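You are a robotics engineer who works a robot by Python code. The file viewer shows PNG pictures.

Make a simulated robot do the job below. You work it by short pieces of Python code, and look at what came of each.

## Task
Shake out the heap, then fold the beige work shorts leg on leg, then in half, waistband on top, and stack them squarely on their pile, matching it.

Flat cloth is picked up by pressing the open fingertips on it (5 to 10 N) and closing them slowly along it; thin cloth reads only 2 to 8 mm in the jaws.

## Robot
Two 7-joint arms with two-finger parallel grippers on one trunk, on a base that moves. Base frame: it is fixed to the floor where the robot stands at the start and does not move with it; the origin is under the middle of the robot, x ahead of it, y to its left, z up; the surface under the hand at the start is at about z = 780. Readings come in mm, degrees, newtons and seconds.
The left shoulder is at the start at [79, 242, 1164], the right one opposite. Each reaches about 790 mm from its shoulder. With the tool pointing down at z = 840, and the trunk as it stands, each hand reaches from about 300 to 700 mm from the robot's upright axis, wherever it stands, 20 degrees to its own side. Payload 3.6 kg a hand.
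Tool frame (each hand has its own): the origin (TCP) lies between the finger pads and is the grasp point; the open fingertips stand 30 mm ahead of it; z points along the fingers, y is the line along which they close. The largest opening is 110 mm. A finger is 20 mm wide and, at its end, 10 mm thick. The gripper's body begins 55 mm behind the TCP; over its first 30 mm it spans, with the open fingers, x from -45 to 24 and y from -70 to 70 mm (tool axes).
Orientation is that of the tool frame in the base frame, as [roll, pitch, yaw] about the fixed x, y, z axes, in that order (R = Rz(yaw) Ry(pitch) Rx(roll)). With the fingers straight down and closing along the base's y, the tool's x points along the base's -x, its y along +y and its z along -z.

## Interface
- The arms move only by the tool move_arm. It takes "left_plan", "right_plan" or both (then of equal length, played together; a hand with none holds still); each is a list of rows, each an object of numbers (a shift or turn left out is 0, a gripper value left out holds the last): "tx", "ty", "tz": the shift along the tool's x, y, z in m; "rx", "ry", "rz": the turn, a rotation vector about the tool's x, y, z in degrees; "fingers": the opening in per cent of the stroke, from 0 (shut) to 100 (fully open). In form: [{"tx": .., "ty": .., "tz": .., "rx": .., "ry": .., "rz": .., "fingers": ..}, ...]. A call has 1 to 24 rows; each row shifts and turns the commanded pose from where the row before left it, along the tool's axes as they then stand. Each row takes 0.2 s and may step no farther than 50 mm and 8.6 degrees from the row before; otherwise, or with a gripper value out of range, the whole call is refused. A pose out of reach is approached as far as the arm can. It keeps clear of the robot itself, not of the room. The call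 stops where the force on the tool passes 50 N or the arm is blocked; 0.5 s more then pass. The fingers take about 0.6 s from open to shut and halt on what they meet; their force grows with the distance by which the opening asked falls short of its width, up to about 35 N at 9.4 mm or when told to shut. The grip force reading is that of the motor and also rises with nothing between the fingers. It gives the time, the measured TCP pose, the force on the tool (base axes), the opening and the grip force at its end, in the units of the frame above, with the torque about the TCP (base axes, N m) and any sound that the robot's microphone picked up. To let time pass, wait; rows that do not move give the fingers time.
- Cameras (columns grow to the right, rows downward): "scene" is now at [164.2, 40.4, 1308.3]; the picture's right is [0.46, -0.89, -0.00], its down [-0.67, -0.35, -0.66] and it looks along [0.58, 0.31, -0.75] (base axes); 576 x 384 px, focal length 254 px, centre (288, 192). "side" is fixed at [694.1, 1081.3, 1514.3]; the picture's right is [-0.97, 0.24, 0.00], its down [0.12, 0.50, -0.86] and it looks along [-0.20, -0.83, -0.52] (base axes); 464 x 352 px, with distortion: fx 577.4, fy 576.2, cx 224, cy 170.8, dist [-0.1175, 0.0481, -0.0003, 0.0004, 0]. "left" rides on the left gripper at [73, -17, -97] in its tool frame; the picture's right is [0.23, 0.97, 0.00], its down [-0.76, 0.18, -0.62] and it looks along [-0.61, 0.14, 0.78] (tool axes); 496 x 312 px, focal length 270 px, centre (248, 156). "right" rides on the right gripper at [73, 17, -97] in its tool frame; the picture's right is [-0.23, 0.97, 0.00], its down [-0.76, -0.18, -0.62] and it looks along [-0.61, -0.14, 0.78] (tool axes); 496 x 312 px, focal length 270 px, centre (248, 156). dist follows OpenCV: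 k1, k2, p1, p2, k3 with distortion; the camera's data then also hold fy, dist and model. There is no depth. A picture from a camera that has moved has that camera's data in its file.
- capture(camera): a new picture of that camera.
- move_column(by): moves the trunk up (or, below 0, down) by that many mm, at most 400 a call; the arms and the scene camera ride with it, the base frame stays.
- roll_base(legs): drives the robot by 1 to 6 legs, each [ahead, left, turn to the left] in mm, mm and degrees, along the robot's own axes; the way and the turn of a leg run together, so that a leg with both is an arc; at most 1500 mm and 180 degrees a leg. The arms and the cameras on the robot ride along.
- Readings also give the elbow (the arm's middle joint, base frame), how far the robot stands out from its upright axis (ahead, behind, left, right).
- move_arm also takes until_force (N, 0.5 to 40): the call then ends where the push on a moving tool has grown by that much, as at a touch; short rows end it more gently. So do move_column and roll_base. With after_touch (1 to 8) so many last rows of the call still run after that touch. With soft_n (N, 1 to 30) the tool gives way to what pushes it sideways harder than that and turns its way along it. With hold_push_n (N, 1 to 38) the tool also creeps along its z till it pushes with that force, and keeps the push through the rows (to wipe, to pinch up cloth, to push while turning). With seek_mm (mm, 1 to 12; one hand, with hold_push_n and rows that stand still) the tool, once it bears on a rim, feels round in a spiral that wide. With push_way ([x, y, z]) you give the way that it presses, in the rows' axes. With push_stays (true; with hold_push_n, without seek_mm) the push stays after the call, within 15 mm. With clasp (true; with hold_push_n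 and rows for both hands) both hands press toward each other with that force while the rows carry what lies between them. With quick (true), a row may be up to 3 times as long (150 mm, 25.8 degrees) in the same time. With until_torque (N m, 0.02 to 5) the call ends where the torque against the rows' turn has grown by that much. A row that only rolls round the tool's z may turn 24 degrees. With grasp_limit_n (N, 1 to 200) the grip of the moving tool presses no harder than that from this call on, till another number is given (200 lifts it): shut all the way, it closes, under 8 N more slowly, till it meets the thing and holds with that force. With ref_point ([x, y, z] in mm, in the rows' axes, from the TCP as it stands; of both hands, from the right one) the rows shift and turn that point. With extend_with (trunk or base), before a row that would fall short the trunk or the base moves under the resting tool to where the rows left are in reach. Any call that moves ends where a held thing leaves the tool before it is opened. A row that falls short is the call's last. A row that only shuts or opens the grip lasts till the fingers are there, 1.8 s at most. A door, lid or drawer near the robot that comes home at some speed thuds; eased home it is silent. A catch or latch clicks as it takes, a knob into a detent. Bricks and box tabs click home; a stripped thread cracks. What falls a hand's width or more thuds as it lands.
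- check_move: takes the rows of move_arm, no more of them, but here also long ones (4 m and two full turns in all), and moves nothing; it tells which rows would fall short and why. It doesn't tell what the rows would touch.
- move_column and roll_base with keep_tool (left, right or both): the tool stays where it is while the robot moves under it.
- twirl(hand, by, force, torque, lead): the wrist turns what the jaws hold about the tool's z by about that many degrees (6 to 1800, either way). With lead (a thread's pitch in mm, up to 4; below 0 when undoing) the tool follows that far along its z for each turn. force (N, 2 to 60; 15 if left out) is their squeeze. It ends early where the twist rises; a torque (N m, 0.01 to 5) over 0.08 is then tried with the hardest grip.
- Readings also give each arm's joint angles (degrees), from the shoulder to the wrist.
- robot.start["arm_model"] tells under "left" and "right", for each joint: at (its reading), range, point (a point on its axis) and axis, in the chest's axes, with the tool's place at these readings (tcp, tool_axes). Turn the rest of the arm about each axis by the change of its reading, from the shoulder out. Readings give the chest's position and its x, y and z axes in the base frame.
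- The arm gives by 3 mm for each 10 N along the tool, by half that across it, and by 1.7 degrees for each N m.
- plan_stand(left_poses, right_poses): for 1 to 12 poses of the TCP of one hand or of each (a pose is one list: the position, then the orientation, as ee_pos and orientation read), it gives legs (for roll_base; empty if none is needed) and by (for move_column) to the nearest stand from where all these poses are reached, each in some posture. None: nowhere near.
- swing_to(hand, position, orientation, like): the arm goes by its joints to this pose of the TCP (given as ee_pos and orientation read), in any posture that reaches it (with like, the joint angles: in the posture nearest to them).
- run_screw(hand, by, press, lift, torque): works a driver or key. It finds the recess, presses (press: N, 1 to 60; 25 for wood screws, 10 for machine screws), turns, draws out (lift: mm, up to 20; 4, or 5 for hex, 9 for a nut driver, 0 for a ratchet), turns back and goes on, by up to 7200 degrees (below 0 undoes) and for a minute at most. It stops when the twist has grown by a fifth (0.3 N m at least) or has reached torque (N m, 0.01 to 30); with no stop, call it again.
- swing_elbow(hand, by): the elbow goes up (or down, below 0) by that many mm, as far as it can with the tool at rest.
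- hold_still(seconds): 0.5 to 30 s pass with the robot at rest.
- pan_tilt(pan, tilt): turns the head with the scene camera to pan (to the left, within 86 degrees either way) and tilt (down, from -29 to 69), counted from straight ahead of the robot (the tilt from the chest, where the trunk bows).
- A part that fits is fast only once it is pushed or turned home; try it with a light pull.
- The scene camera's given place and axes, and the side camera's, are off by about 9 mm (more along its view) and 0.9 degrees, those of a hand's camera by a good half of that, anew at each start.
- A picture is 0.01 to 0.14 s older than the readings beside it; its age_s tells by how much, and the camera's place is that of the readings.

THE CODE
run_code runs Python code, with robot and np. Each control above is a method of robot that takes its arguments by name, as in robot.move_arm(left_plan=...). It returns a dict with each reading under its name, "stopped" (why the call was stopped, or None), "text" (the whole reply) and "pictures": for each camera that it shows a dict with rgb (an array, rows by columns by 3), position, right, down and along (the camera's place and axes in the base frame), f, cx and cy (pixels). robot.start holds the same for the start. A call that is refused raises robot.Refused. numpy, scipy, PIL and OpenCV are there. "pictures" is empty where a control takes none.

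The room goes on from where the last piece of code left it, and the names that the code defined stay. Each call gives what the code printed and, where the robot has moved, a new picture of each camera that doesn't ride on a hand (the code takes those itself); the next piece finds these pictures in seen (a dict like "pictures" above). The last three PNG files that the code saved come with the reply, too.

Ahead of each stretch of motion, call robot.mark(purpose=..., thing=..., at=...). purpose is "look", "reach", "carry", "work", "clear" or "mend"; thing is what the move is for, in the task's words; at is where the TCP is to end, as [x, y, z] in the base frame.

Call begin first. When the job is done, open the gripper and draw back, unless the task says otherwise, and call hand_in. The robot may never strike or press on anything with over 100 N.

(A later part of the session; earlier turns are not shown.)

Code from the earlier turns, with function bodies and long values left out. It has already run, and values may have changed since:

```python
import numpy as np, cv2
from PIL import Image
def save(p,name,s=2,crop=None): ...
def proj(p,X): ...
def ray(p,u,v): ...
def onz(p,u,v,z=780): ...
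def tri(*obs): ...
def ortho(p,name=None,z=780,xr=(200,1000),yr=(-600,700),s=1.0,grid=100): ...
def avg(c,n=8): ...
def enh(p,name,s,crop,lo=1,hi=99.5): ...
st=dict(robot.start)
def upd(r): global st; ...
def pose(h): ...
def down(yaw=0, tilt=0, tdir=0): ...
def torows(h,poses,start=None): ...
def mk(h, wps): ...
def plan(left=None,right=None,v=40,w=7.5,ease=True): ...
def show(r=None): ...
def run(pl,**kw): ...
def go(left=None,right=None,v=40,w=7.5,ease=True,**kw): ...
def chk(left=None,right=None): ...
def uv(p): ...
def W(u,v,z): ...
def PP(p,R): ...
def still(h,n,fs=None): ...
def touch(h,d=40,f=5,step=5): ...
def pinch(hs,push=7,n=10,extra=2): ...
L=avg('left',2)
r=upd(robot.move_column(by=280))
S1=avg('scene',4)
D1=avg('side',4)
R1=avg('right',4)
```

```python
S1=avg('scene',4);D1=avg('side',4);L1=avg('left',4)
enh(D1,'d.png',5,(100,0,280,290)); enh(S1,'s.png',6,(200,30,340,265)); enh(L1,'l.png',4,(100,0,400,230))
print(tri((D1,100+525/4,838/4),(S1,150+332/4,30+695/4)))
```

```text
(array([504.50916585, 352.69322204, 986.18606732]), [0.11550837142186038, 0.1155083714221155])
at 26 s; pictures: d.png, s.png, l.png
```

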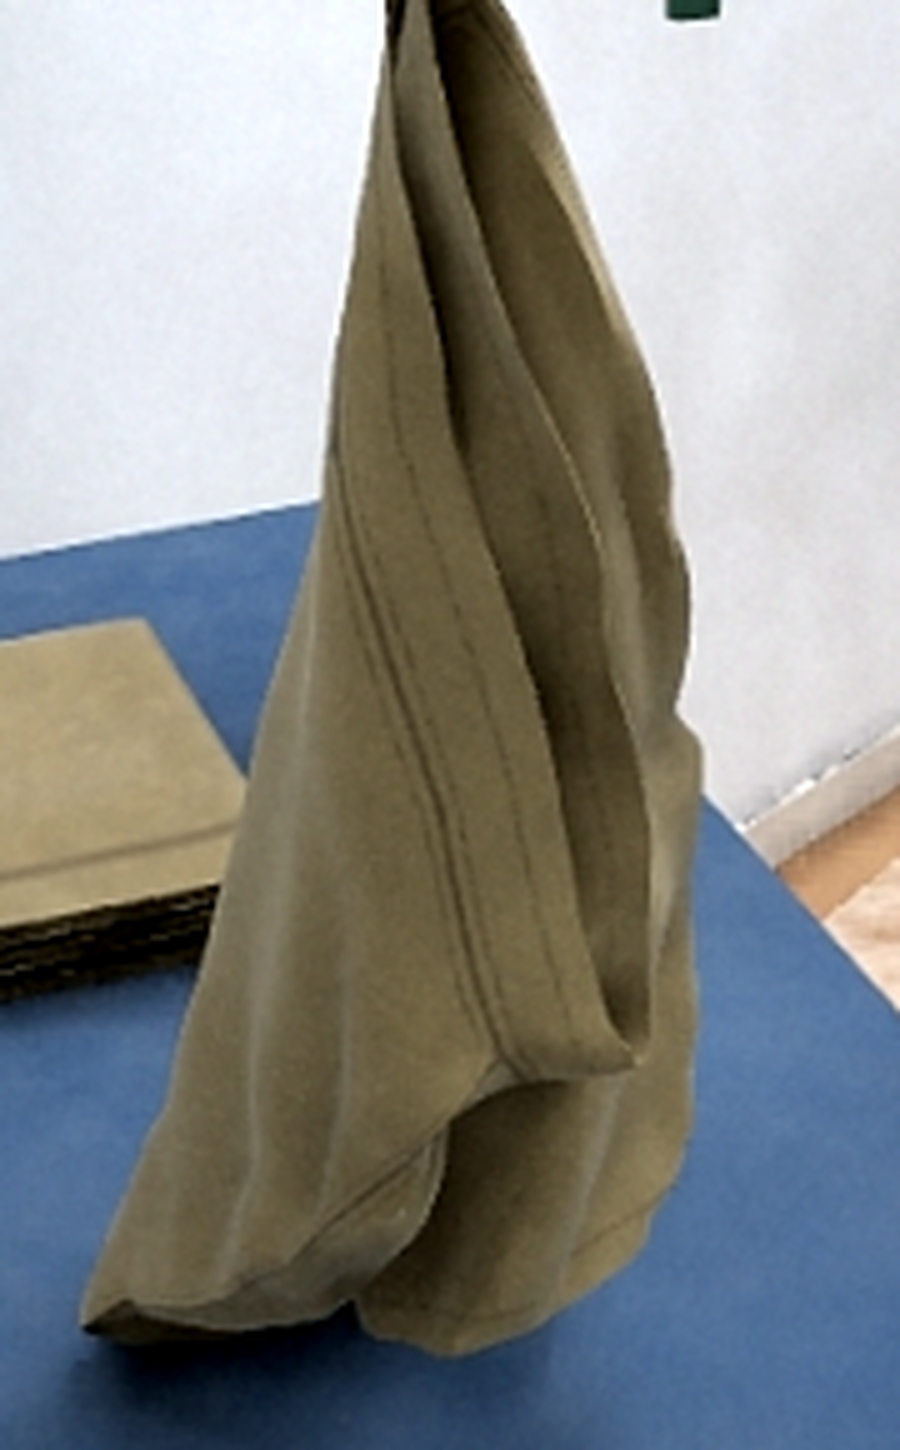

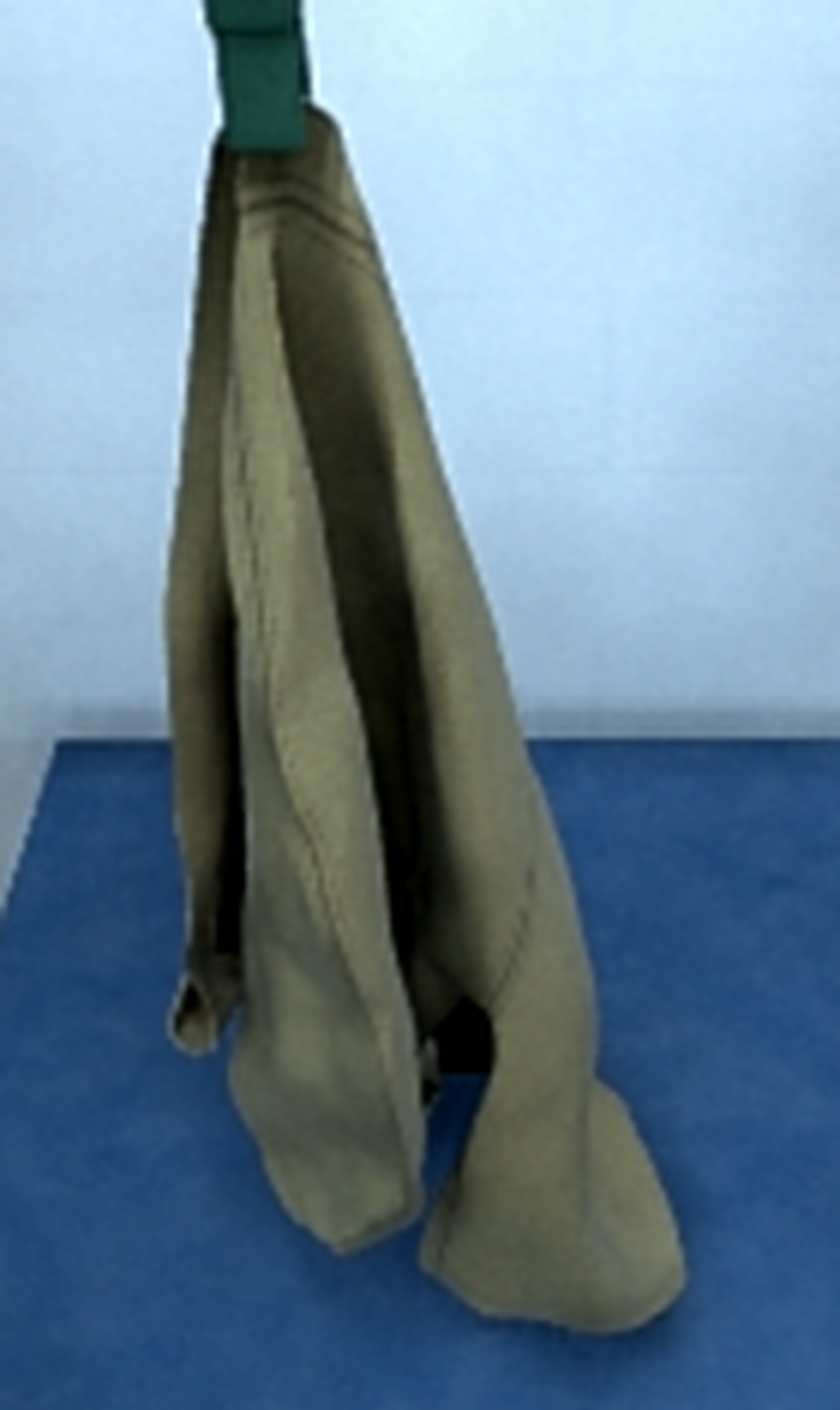

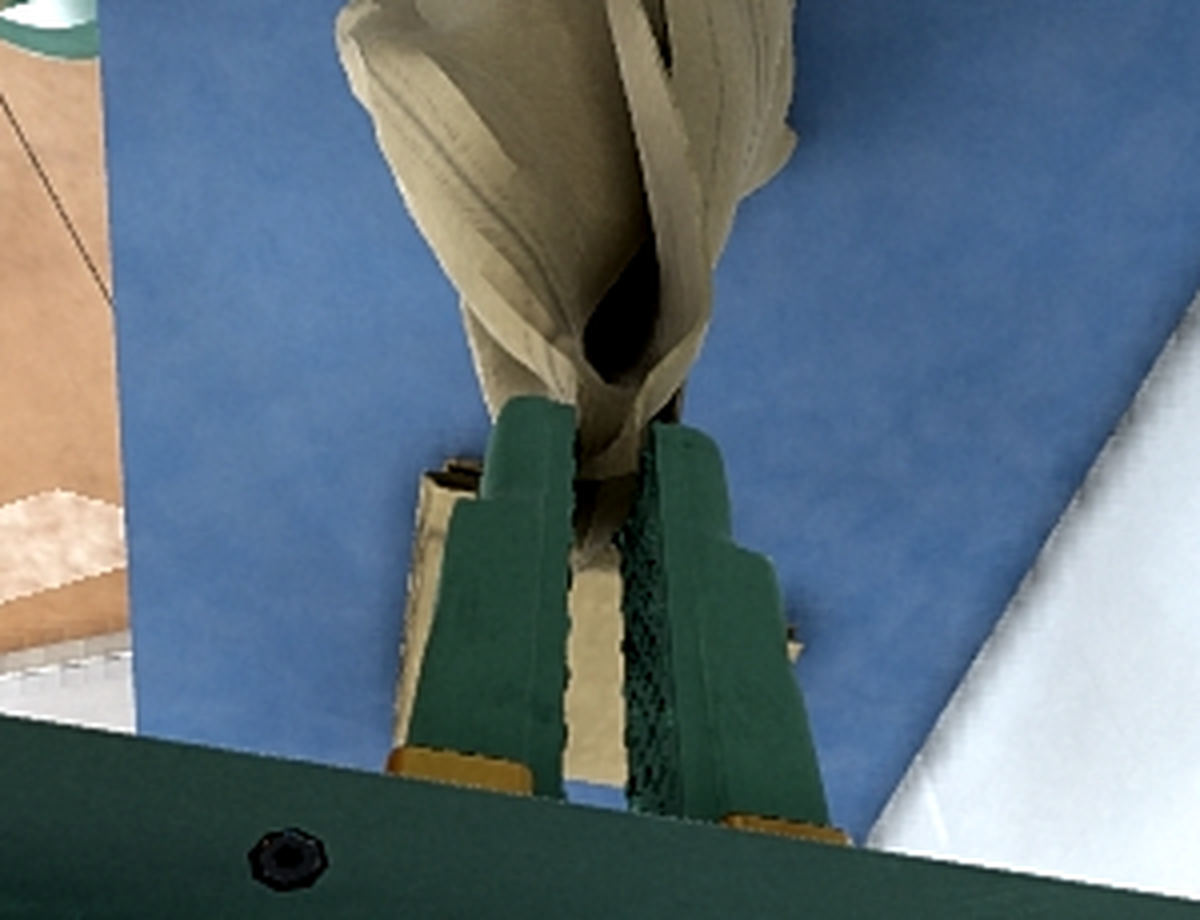

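```python
def RB(x,y,z):
    a=np.radians(st['robot x, y, heading'][2]); o=st['robot x, y, heading']
    return np.array([o[0]+x*np.cos(a)-y*np.sin(a),o[1]+x*np.sin(a)+y*np.cos(a),z])
def toRB(p):
    a=np.radians(st['robot x, y, heading'][2]); o=st['robot x, y, heading']; d=np.asarray(p,float)-[o[0],o[1],0]
    return np.array([d[0]*np.cos(a)+d[1]*np.sin(a),-d[0]*np.sin(a)+d[1]*np.cos(a),d[2]]).round(1)
print(toRB(st['left_ee_pos']))
for x,y in[(400,100),(420,60),(450,100)]:
    for z in(1360,1320):
        print(x,y,z); chk(left=[(RB(x,y,z),down(-80)),(RB(x,y,z),down(-170)),(RB(x,y,z),down(-230)),(RB(x,y,z),down(-260)),(RB(x,y,z),down(-280))])
for td in(110,125,140):
    print(td); chk(right=[(RB(470,-60,1000),down(td-180,60,td)),(RB(460,35,985),down(td-180,60,td))])
```

```text
[ 570.2   73.9 1360.7]
400 100 1360
every row is in reach
400 100 1320
every row is in reach
420 60 1360
every row is in reach
420 60 1320
every row is in reach
450 100 1360
every row is in reach
450 100 1320
every row is in reach
110
every row is in reach
125
every row is in reach
140
every row is in reach
at 26 s; pictures: scene, side
```

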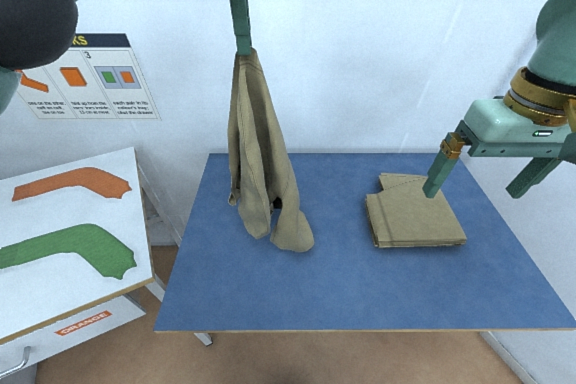

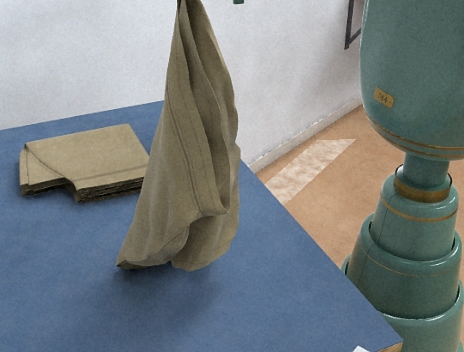

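```python
robot.mark(purpose='work',thing='shake out the beige work shorts',at=list(RB(430,90,1500)))
go(left=[(RB(430,90,1365),None)],v=35)
r=upd(robot.move_column(by=135)); print(r['text'])
robot.hold_still(seconds=1.0)
S1=avg('scene',2);D1=avg('side',2)
save(D1,'d.png',2); save(S1,'s.png',2)
```

```text
left [418.5, 289.1, 1366.4] [-180.0, 0.2, 100.0] F [-0.3, 0.0, -1.9] w 9.7 gf 30.3 J [127.2, 22.5, -96.3, 86.8, 163.5, -122.1, 18.0]
right [415.0, -63.6, 1245.5] [179.8, 0.2, -170.7] F [0.0, -0.1, 0.2] w 110.0 gf 0.1 J [126.9, 58.5, -110.0, 120.7, -105.2, 108.5, -156.0]
t 28.0 stopped None
  > left joints allow a turn about the tool's z of: [200.0, -160.0]
time: 30.3
left_ee_pos: [418.8, 287.9, 1500.6]
left_orientation: [-180.0, 0.2, 99.9]
left_force: [-0.2, -0.2, -2.1]
left_wrist_torque: [0.04, -0.02, 0.01]
left_width: 9.7
left_finger_force: 29.7
left_joint angles: [124.8, 21.0, -97.7, 83.2, 163.3, -122.0, 15.3]
left_elbow: [229.1, 500.1, 1632.9]
right_ee_pos: [416.1, -64.3, 1379.1]
right_orientation: [179.8, 0.2, -170.6]
right_force: [0.2, 0.0, 0.3]
right_wrist_torque: [0.0, 0.03, 0.0]
right_width: 110.0
right_finger_force: 0.0
right_joint angles: [115.3, 58.1, -99.9, 117.5, -111.5, 114.9, -159.6]
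right_elbow: [280.1, -320.1, 1541.1]
trunk travel left (down, up): [-581.0, 183.0]
robot x, y, heading: [7.9, 133.0, 8.9]
stands out: [480.0, 300.0, 390.0, 560.0]
chest position: [13.0, 135.2, 1466.3]
chest axes: [[0.9876, 0.1568, -0.0105], [-0.1568, 0.9876, 0.0001], [0.0104, 0.0016, 0.9999]]
head pan, tilt: [0.0, 47.9]
at 32 s; pictures: scene, side, d.png, s.png
```

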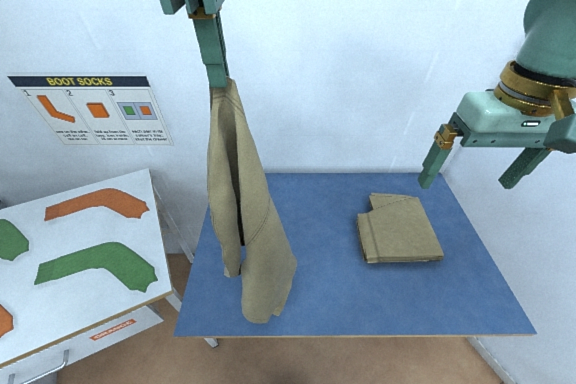

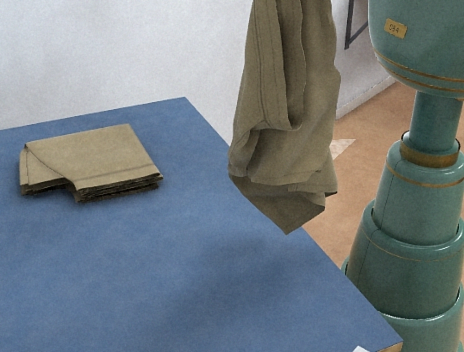

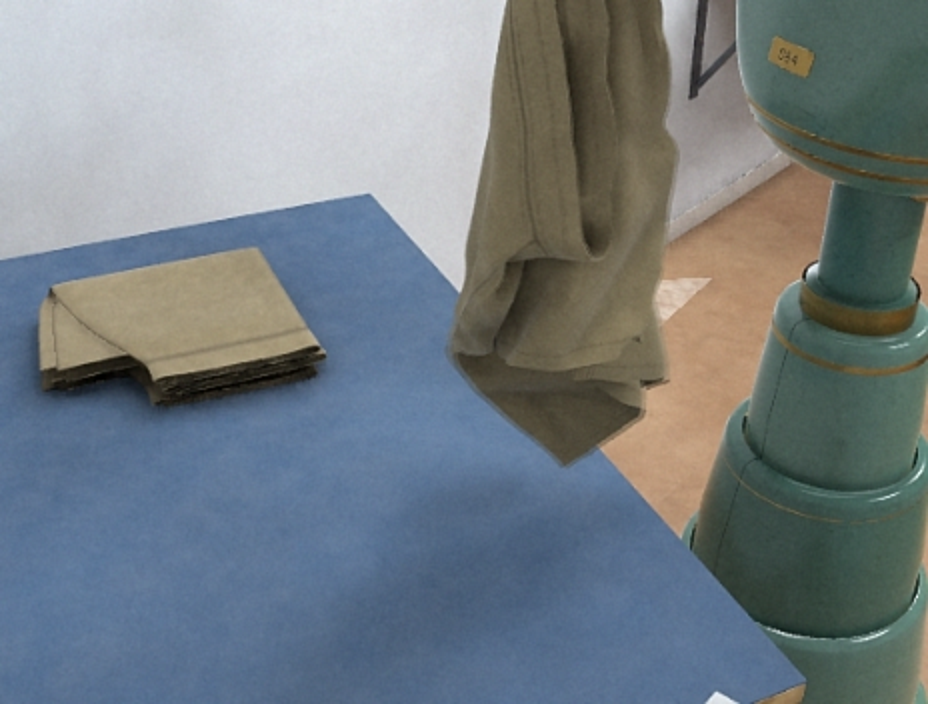

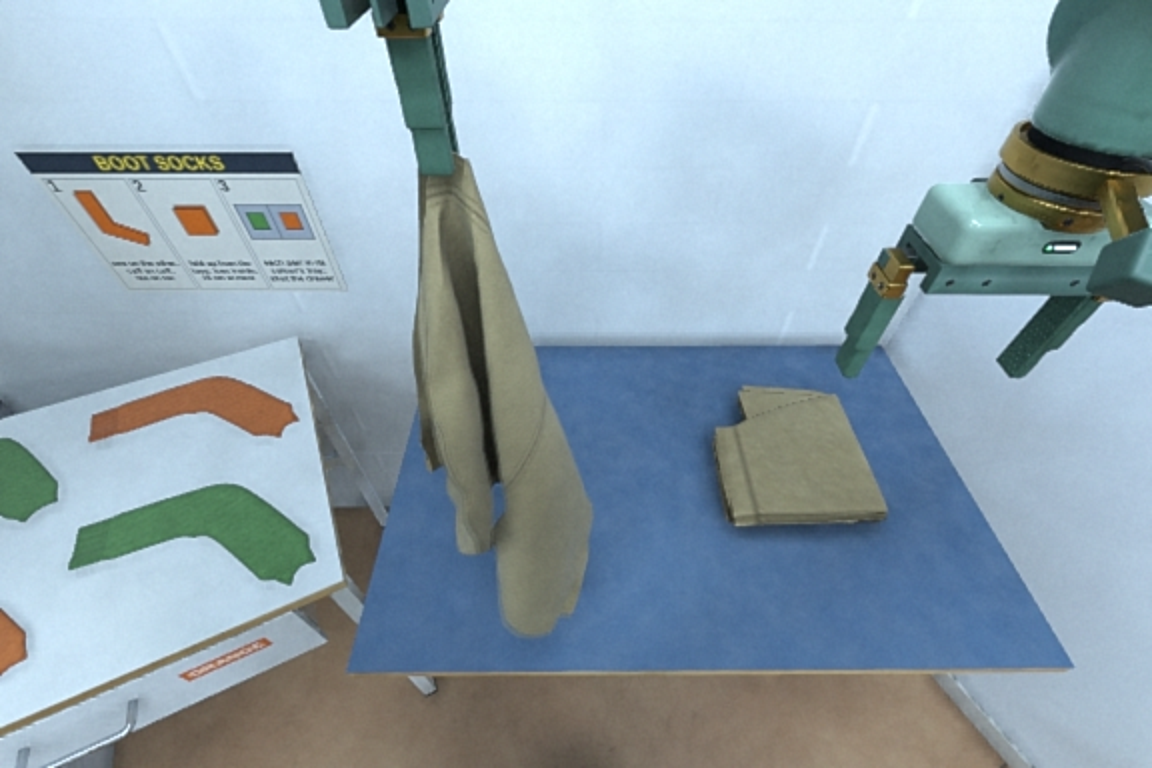

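```python
S1=robot.capture(camera='scene')['pictures']['scene'];D1=robot.capture(camera='side')['pictures']['side'];L1=robot.capture(camera='left')['pictures']['left']
enh(D1,'d.png',5,(200,0,360,250)); enh(S1,'s.png',6,(180,120,320,335)); enh(L1,'l.png',4,(100,0,400,230))
X=tri((D1,297,128),(S1,216,234)); print(X, X[0]-st['left_ee_pos'])
```

```text
(array([ 400.4941324 ,  359.70127793, 1120.32991719]), [5.079835445904777, 5.0798354459048705]) [ -18.3058676    71.80127793 -380.27008281]
at 35 s; pictures: d.png, s.png, l.png
```

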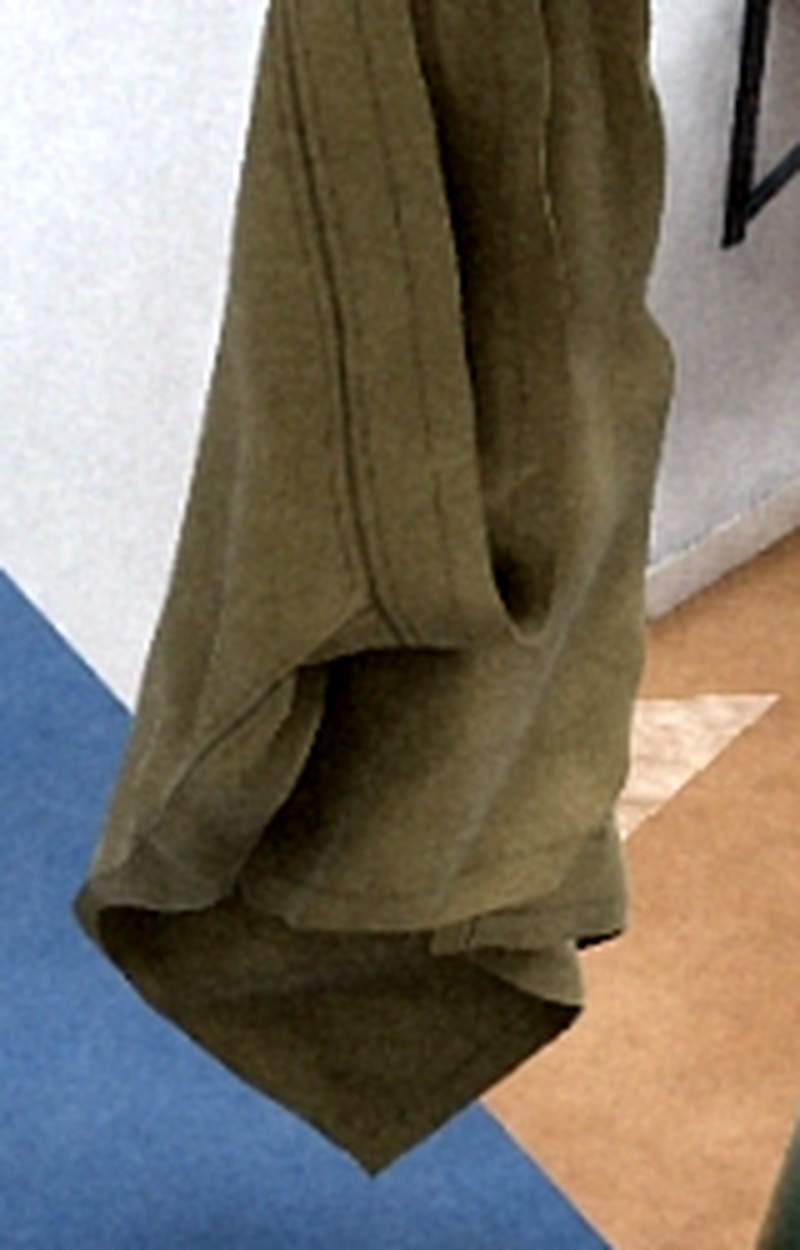

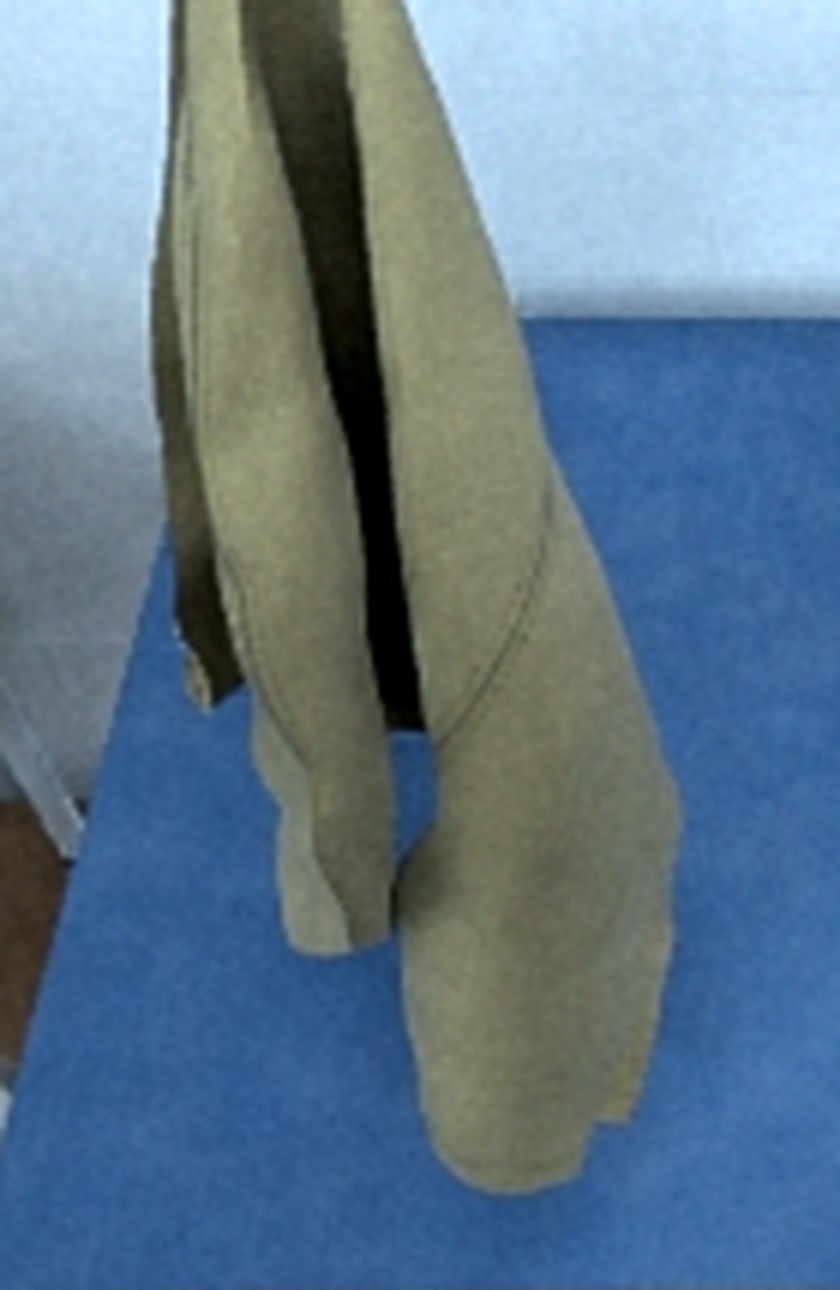

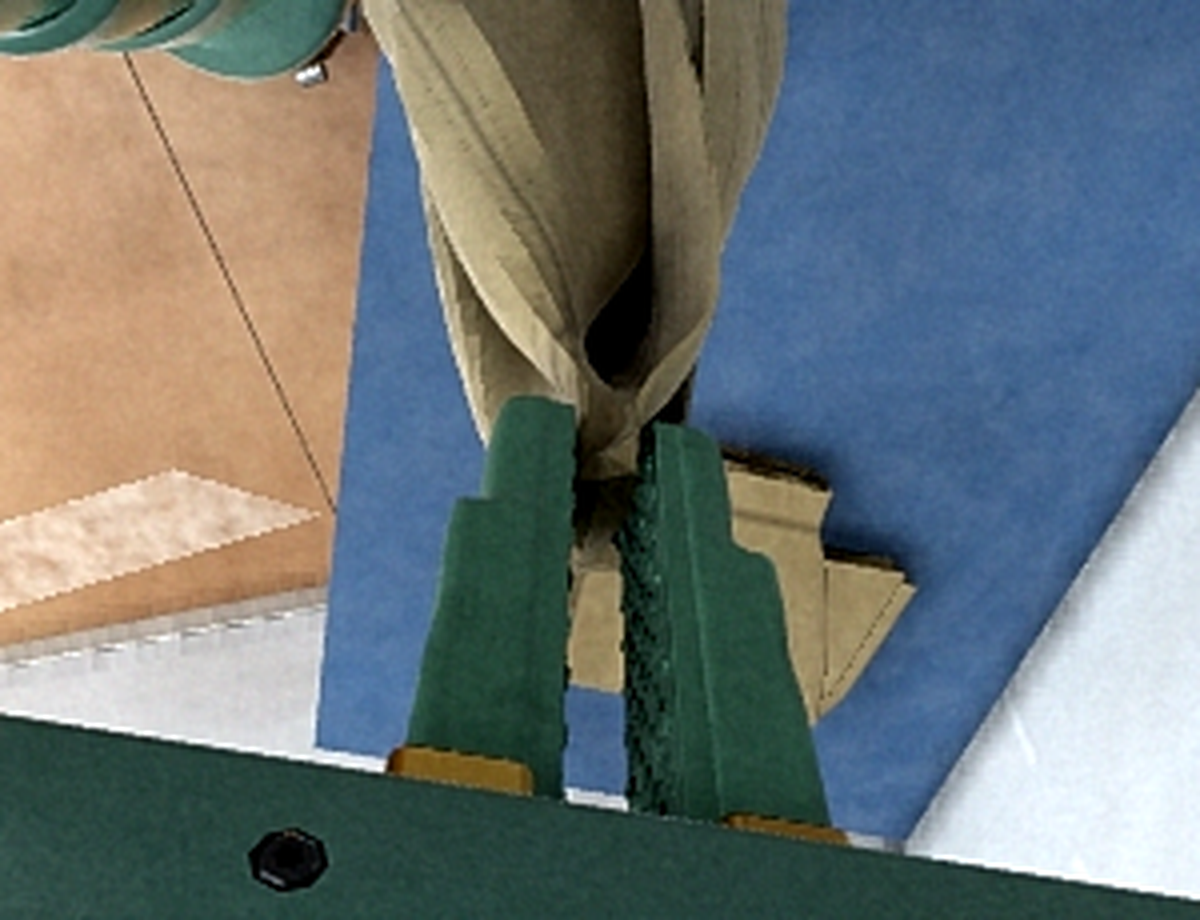

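```python
robot.mark(purpose='reach',thing='second waistband corner of the beige work shorts',at=list(RB(430,15,1130)))
lw=[(RB(420,90,1500),down(-145)),(RB(410,90,1500),down(-210)),(RB(400,90,1500),down(-270))]
rw=[(RB(450,-190,1310),down(-15,20,120)),(RB(460,-170,1230),down(-40,45,120)),(RB(470,-130,1175),down(-60,65,120))]
chk(left=lw,right=rw)
pl=plan(lw,rw,v=40,w=8.2); print(len(pl['left_plan']))
```

```text
every row is in reach
25
at 35 s; pictures: scene, side
```

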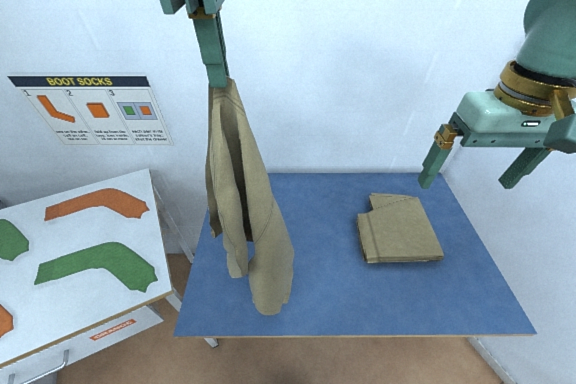

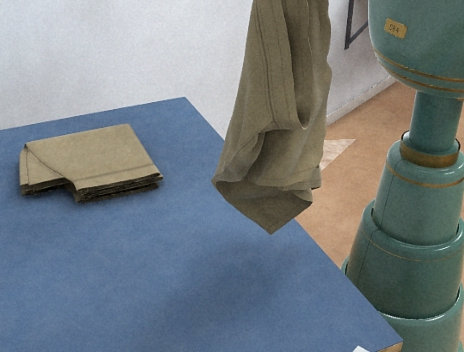

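```python
lw=[(RB(420,90,1500),down(-143)),(RB(415,90,1500),down(-206)),(RB(410,90,1500),down(-268))]
r=go(lw,rw,v=40,w=8.25)
D1=robot.capture(camera='side')['pictures']['side']; save(D1,'d0.png',1)
r=upd(robot.move_column(by=-90)); show(r)
robot.hold_still(seconds=1.0)
S1=robot.capture(camera='scene')['pictures']['scene'];R1=robot.capture(camera='right')['pictures']['right']
save(S1,'s.png',2);save(R1,'r.png',2)
```

```text
left [398.8, 285.6, 1500.3] [179.9, -0.2, -87.6] F [-0.2, -0.1, -2.2] w 9.4 gf 29.5 J [117.5, 23.1, -85.5, 88.3, 164.0, -132.6, -158.2]
right [490.7, 77.6, 1176.7] [-179.8, -64.8, 119.7] F [0.2, -0.4, -0.2] w 110.0 gf 0.1 J [63.8, 33.9, -81.2, 60.2, -67.0, 92.8, -130.2]
t 42.6 stopped None
  > left joints allow a turn about the tool's z of: [10.0, -340.0]
  > right joints allow a turn about the tool's z of: [330.0, -40.0]
left [397.9, 285.8, 1411.5] [179.9, -0.2, -88.0] F [-0.4, -0.4, -2.2] w 9.4 gf 28.8 J [122.8, 23.9, -90.4, 90.2, 163.9, -126.8, -162.8]
right [490.9, 77.2, 1086.9] [-179.9, -64.7, 119.8] F [-0.5, -0.2, -0.3] w 110.0 gf 0.0 J [59.7, 34.4, -71.4, 63.1, -75.7, 95.1, -127.2]
t 44.7 stopped None
at 46 s; pictures: scene, side, d0.png, s.png, r.png
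```

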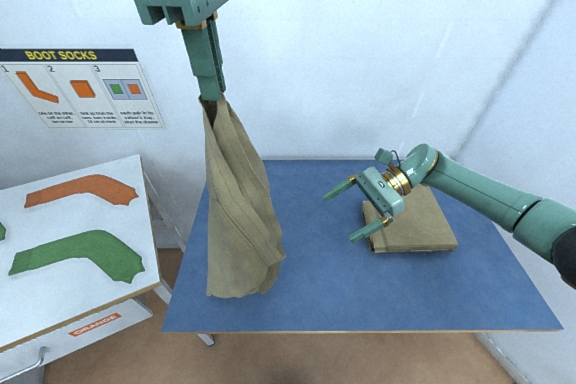

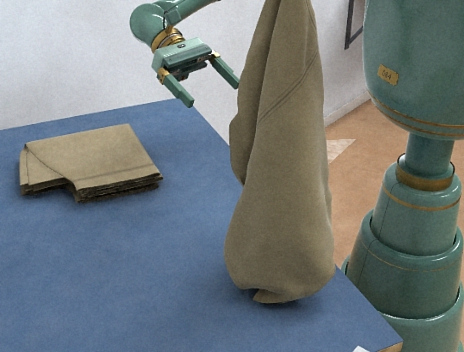

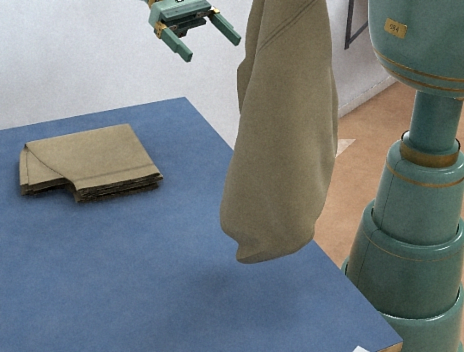

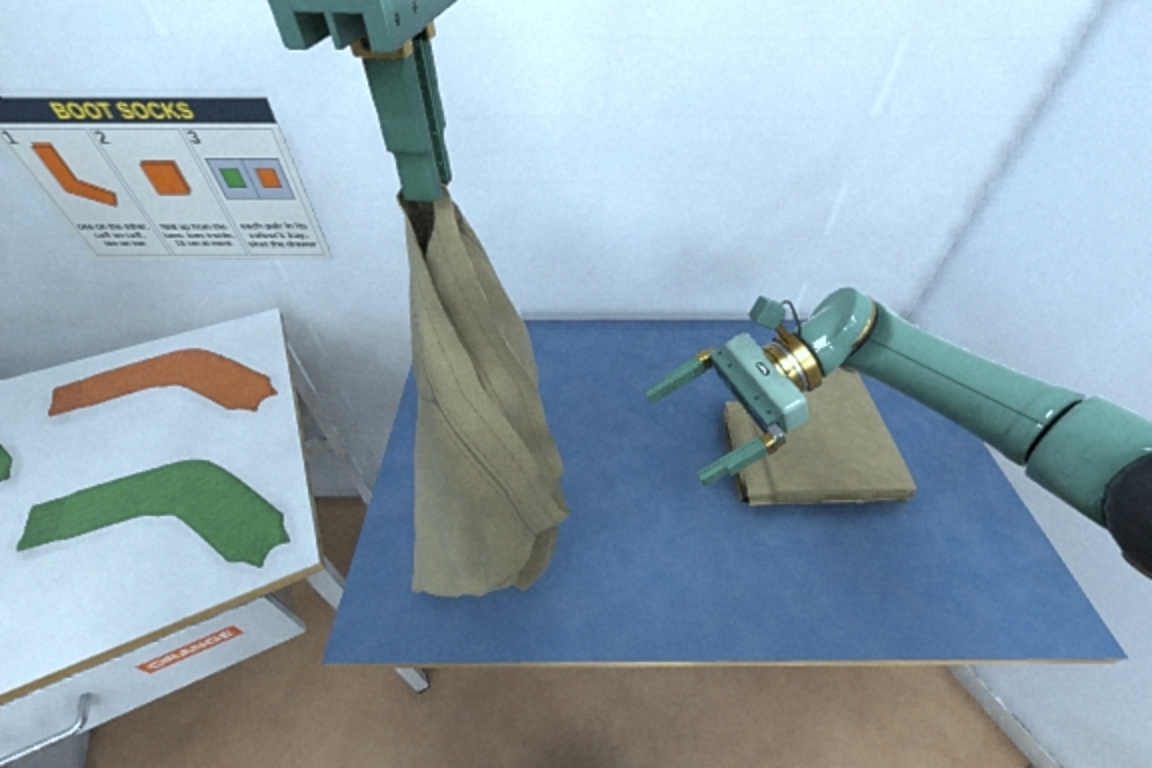

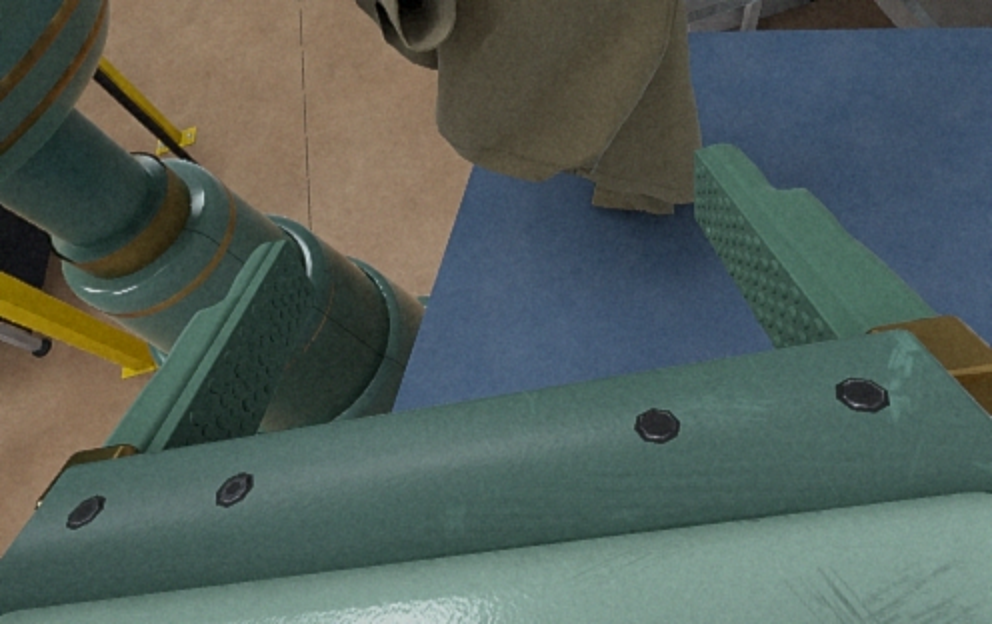

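```python
def cap(c): return robot.capture(camera=c)['pictures'][c]
S1=cap('scene');R1=cap('right')
enh(S1,'s.png',8,(195,170,315,310)); enh(R1,'r.png',8,(160,0,290,90))
```

```text
at 47 s; pictures: s.png, r.png
```

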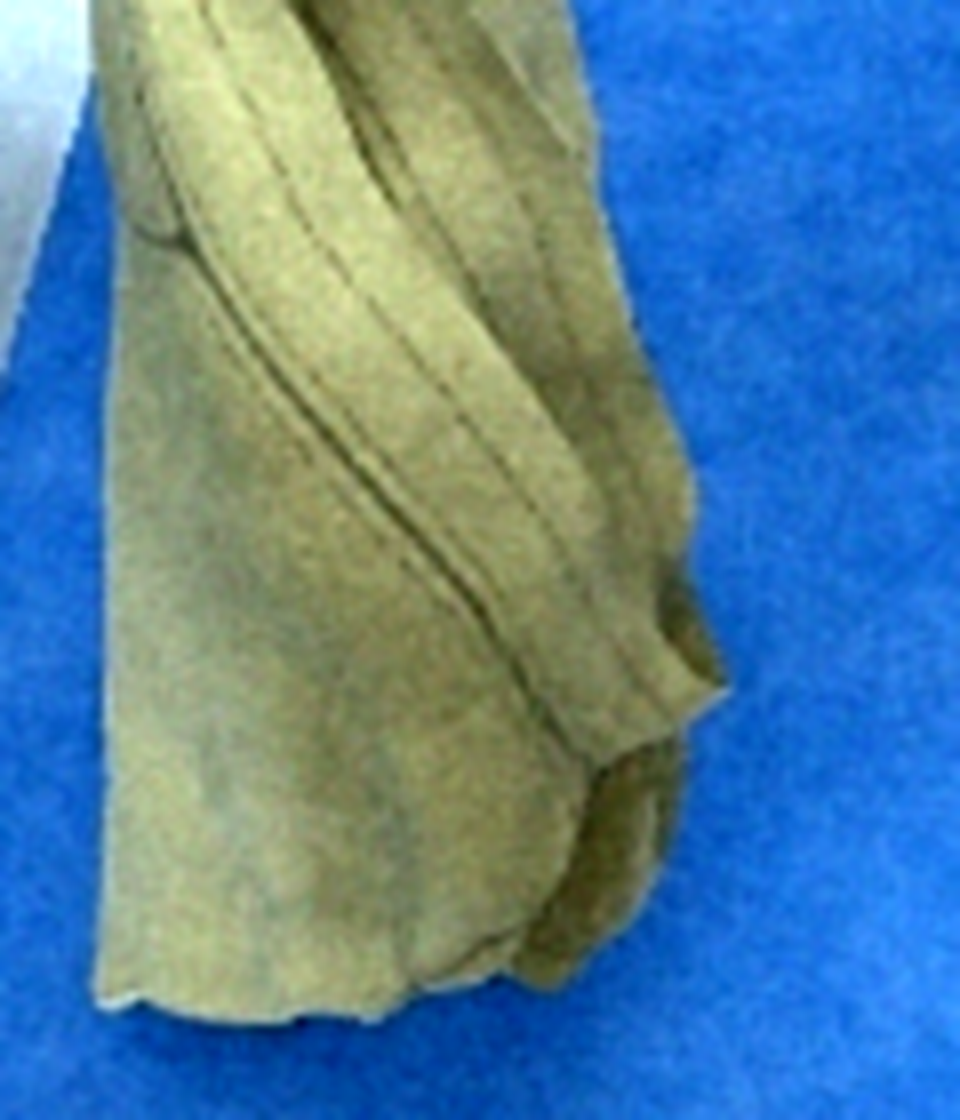

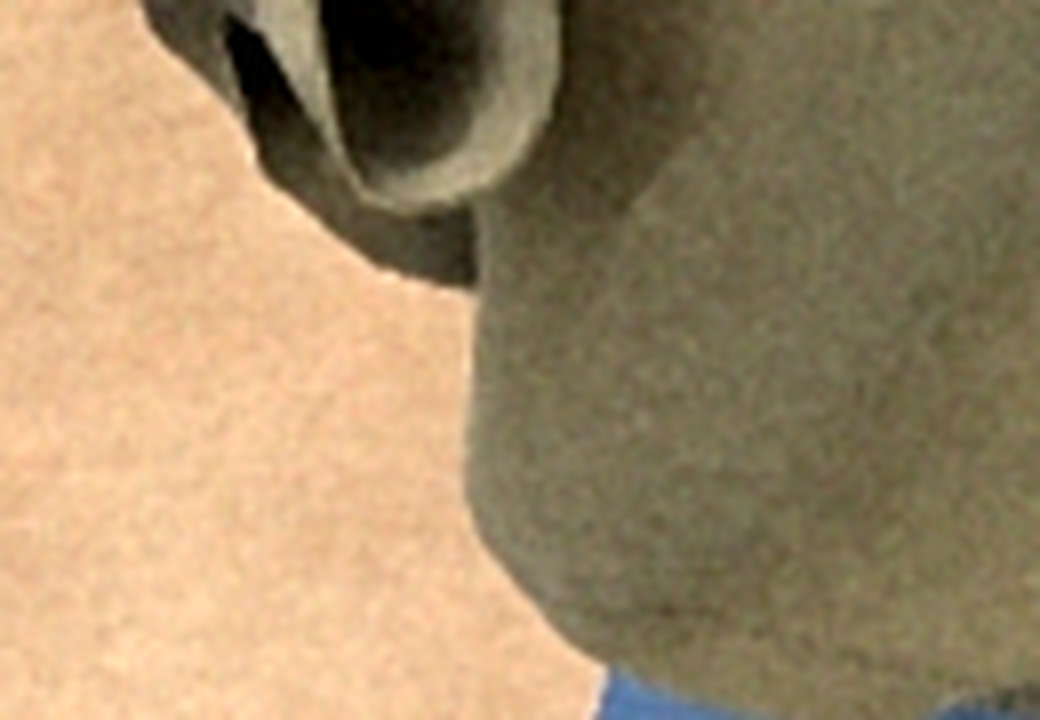

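```python
A=tri((S1,286,256.3),(R1,208.8,26.3));B=tri((S1,195+590/8,170+768/8),(R1,160+430/8,165/8))
print(A,B,toRB(A[0]),toRB(B[0]))
print(tri((S1,195+690/8,170+490/8),(R1,160+558/8,10/8)))
print(R1['position'])
```

```text
(array([ 378.62597979,  200.95167821, 1030.89083653]), [4.360583512289885, 4.360583512289902]) (array([ 360.09085819,  234.39073573, 1009.23436362]), [2.446067084295937, 2.446067084295955]) [ 376.8    9.8 1030.9] [ 363.6   45.7 1009.2]
(array([ 412.73785097,  210.32562458, 1060.59512884]), [5.094358833740707, 5.0943588337404035])
[ 534.1   36.4 1194. ]
at 47 s; pictures: none, as the robot has not moved
```

```python
Rg=down(-60,63,120); zt=Rg.apply([0,0,1]); xt=Rg.apply([1,0,0]); yt=Rg.apply([0,1,0]); print(xt,yt,zt)
G=A[0]+16*xt+4*yt+2*zt; print(G)
robot.mark(purpose='reach',thing='second waistband corner of the beige work shorts',at=list(G))
go(right=[(G-50*zt,Rg,66)],v=30)
S2=cap('scene');R2=cap('right')
def marks(p,name,s,pts,crop=None):
    a=p['rgb']; crop=crop or (0,0,a.shape[1],a.shape[0]); a=a[crop[1]:crop[3],crop[0]:crop[2]]
    im=np.array(Image.fromarray(a).resize((int(a.shape[1]*s),int(a.shape[0]*s)),Image.LANCZOS))
    for q in proj(p,pts):
        cv2.drawMarker(im,(int((q[0]-crop[0])*s),int((q[1]-crop[1])*s)),(255,0,0),cv2.MARKER_CROSS,12,1)
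    Image.fromarray(im).save(name)
marks(R2,'r.png',3,[A[0],B[0],G,G+30*zt+33*yt,G+30*zt-33*yt]); marks(S2,'s.png',6,[A[0],B[0],G],(195,170,375,310))
```

```text
[-0.22699525  0.39316731  0.89100652] [8.66025404e-01 5.00000000e-01 3.33066907e-16] [-0.44550326  0.77163428 -0.4539905 ]
[ 377.56715088  210.78562368 1044.23895992]
left [398.4, 286.0, 1410.5] [179.8, -0.2, -88.0] F [-0.1, -0.1, -2.0] w 9.4 gf 29.3 J [122.7, 23.9, -90.3, 90.3, 163.9, -126.7, -162.7]
right [398.9, 173.0, 1067.1] [-179.9, -63.2, 119.9] F [-0.6, -0.1, -0.3] w 65.9 gf 0.0 J [51.6, 31.9, -71.3, 85.5, -79.8, 71.8, -102.8]
t 48.2 stopped None
  > right joints allow a turn about the tool's z of: [320.0, -70.0]
at 48 s; pictures: scene, side, r.png, s.png
```

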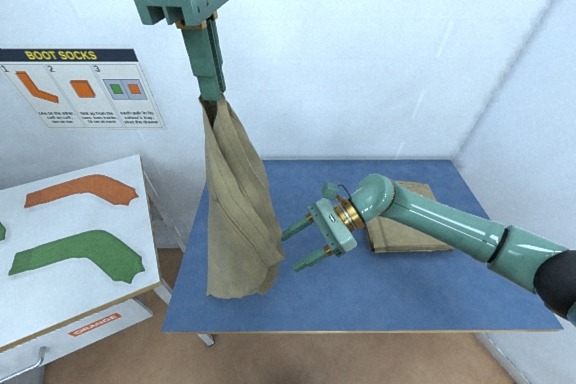

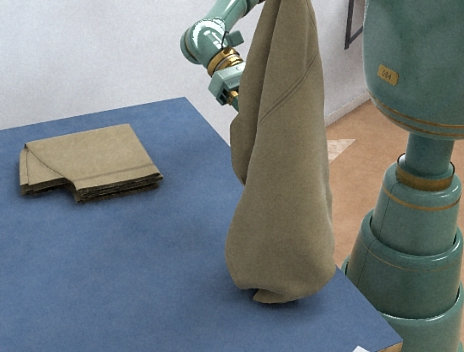

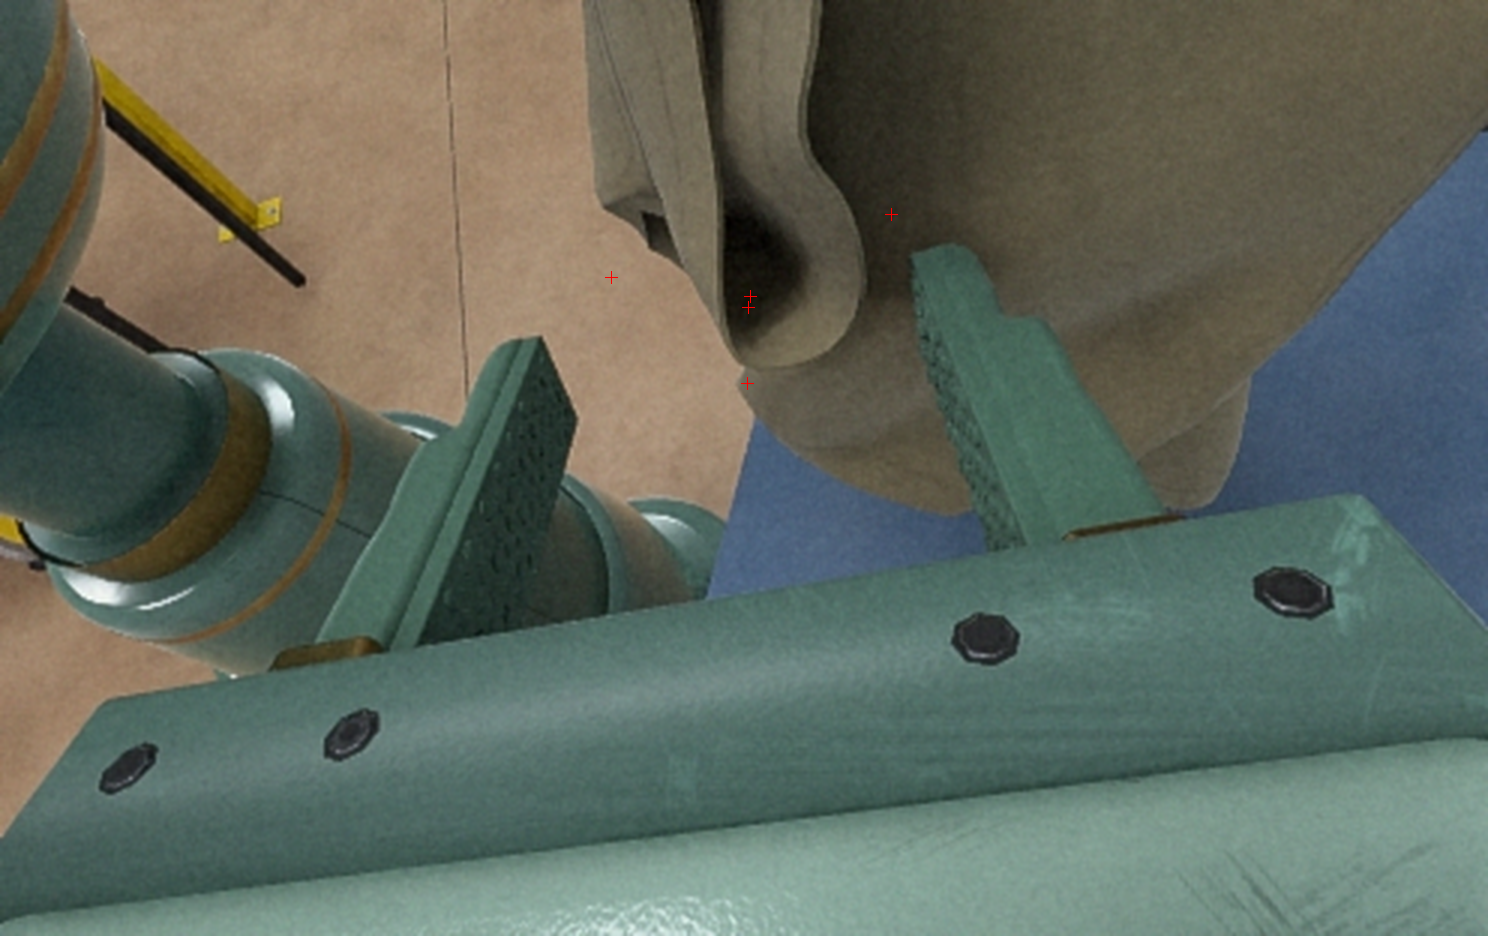

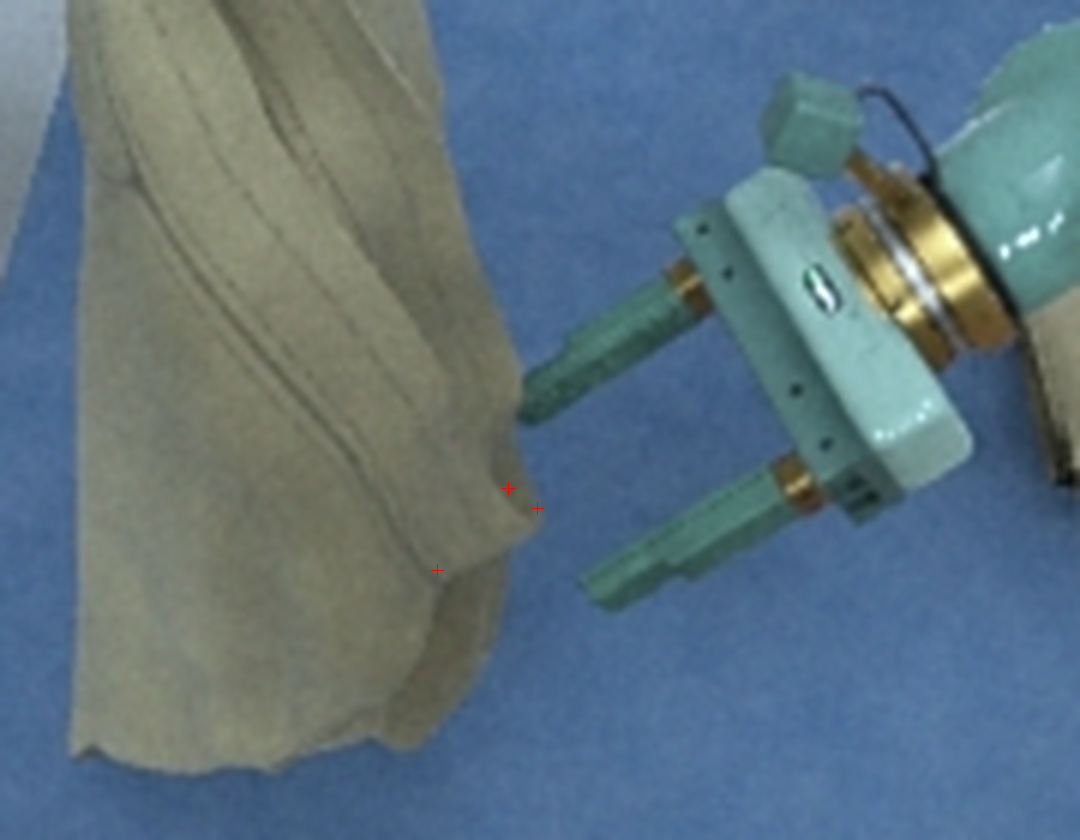

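```python
A2=tri((R1,208.8,26.3),(R2,752/3,366/3),(S2,195+540/6,170+518/6)); print(A2)
G=A2[0]+17*xt+6*yt+2*zt; print(G)
go(right=[(G,Rg,66)],v=25)
R3=cap('right'); save(R3,'r0.png',2)
r=upd(robot.move_arm(right_plan=still('right',5,[40,20,0,0,0]))); show(r)
R3=cap('right'); save(R3,'r.png',2); S3=cap('scene'); enh(S3,'s.png',6,(195,170,375,310))
```

```text
(array([ 377.9824263 ,  203.33808156, 1030.57697871]), [2.9433419581170095, 1.7207438891836708, 4.470616460459051])
[ 378.42865295  214.56519433 1044.81610863]
left [398.4, 286.0, 1410.4] [179.8, -0.2, -88.0] F [-0.2, -0.4, -2.4] w 9.4 gf 29.2 J [122.7, 23.9, -90.3, 90.3, 163.9, -126.7, -162.7]
right [378.8, 214.4, 1043.8] [-179.9, -63.2, 119.9] F [-0.2, -0.2, -0.4] w 65.9 gf 0.2 J [49.5, 25.9, -73.0, 83.2, -82.0, 66.9, -99.9]
t 49.6 stopped None
  > right joints allow a turn about the tool's z of: [330.0, -70.0]
left [398.4, 286.1, 1410.4] [179.8, -0.2, -88.0] F [-0.1, -0.3, -2.1] w 9.4 gf 29.2 J [122.7, 23.9, -90.3, 90.3, 163.9, -126.7, -162.7]
right [379.1, 214.4, 1044.1] [-179.6, -63.3, 119.6] F [-0.5, -0.1, -0.3] w 4.0 gf 6.2 J [49.5, 25.9, -73.0, 83.0, -81.9, 67.0, -99.9]
t 56.5 stopped None
  > right joints allow a turn about the tool's z of: [330.0, -70.0]
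at 57 s; pictures: scene, side, r0.png, r.png, s.png
```

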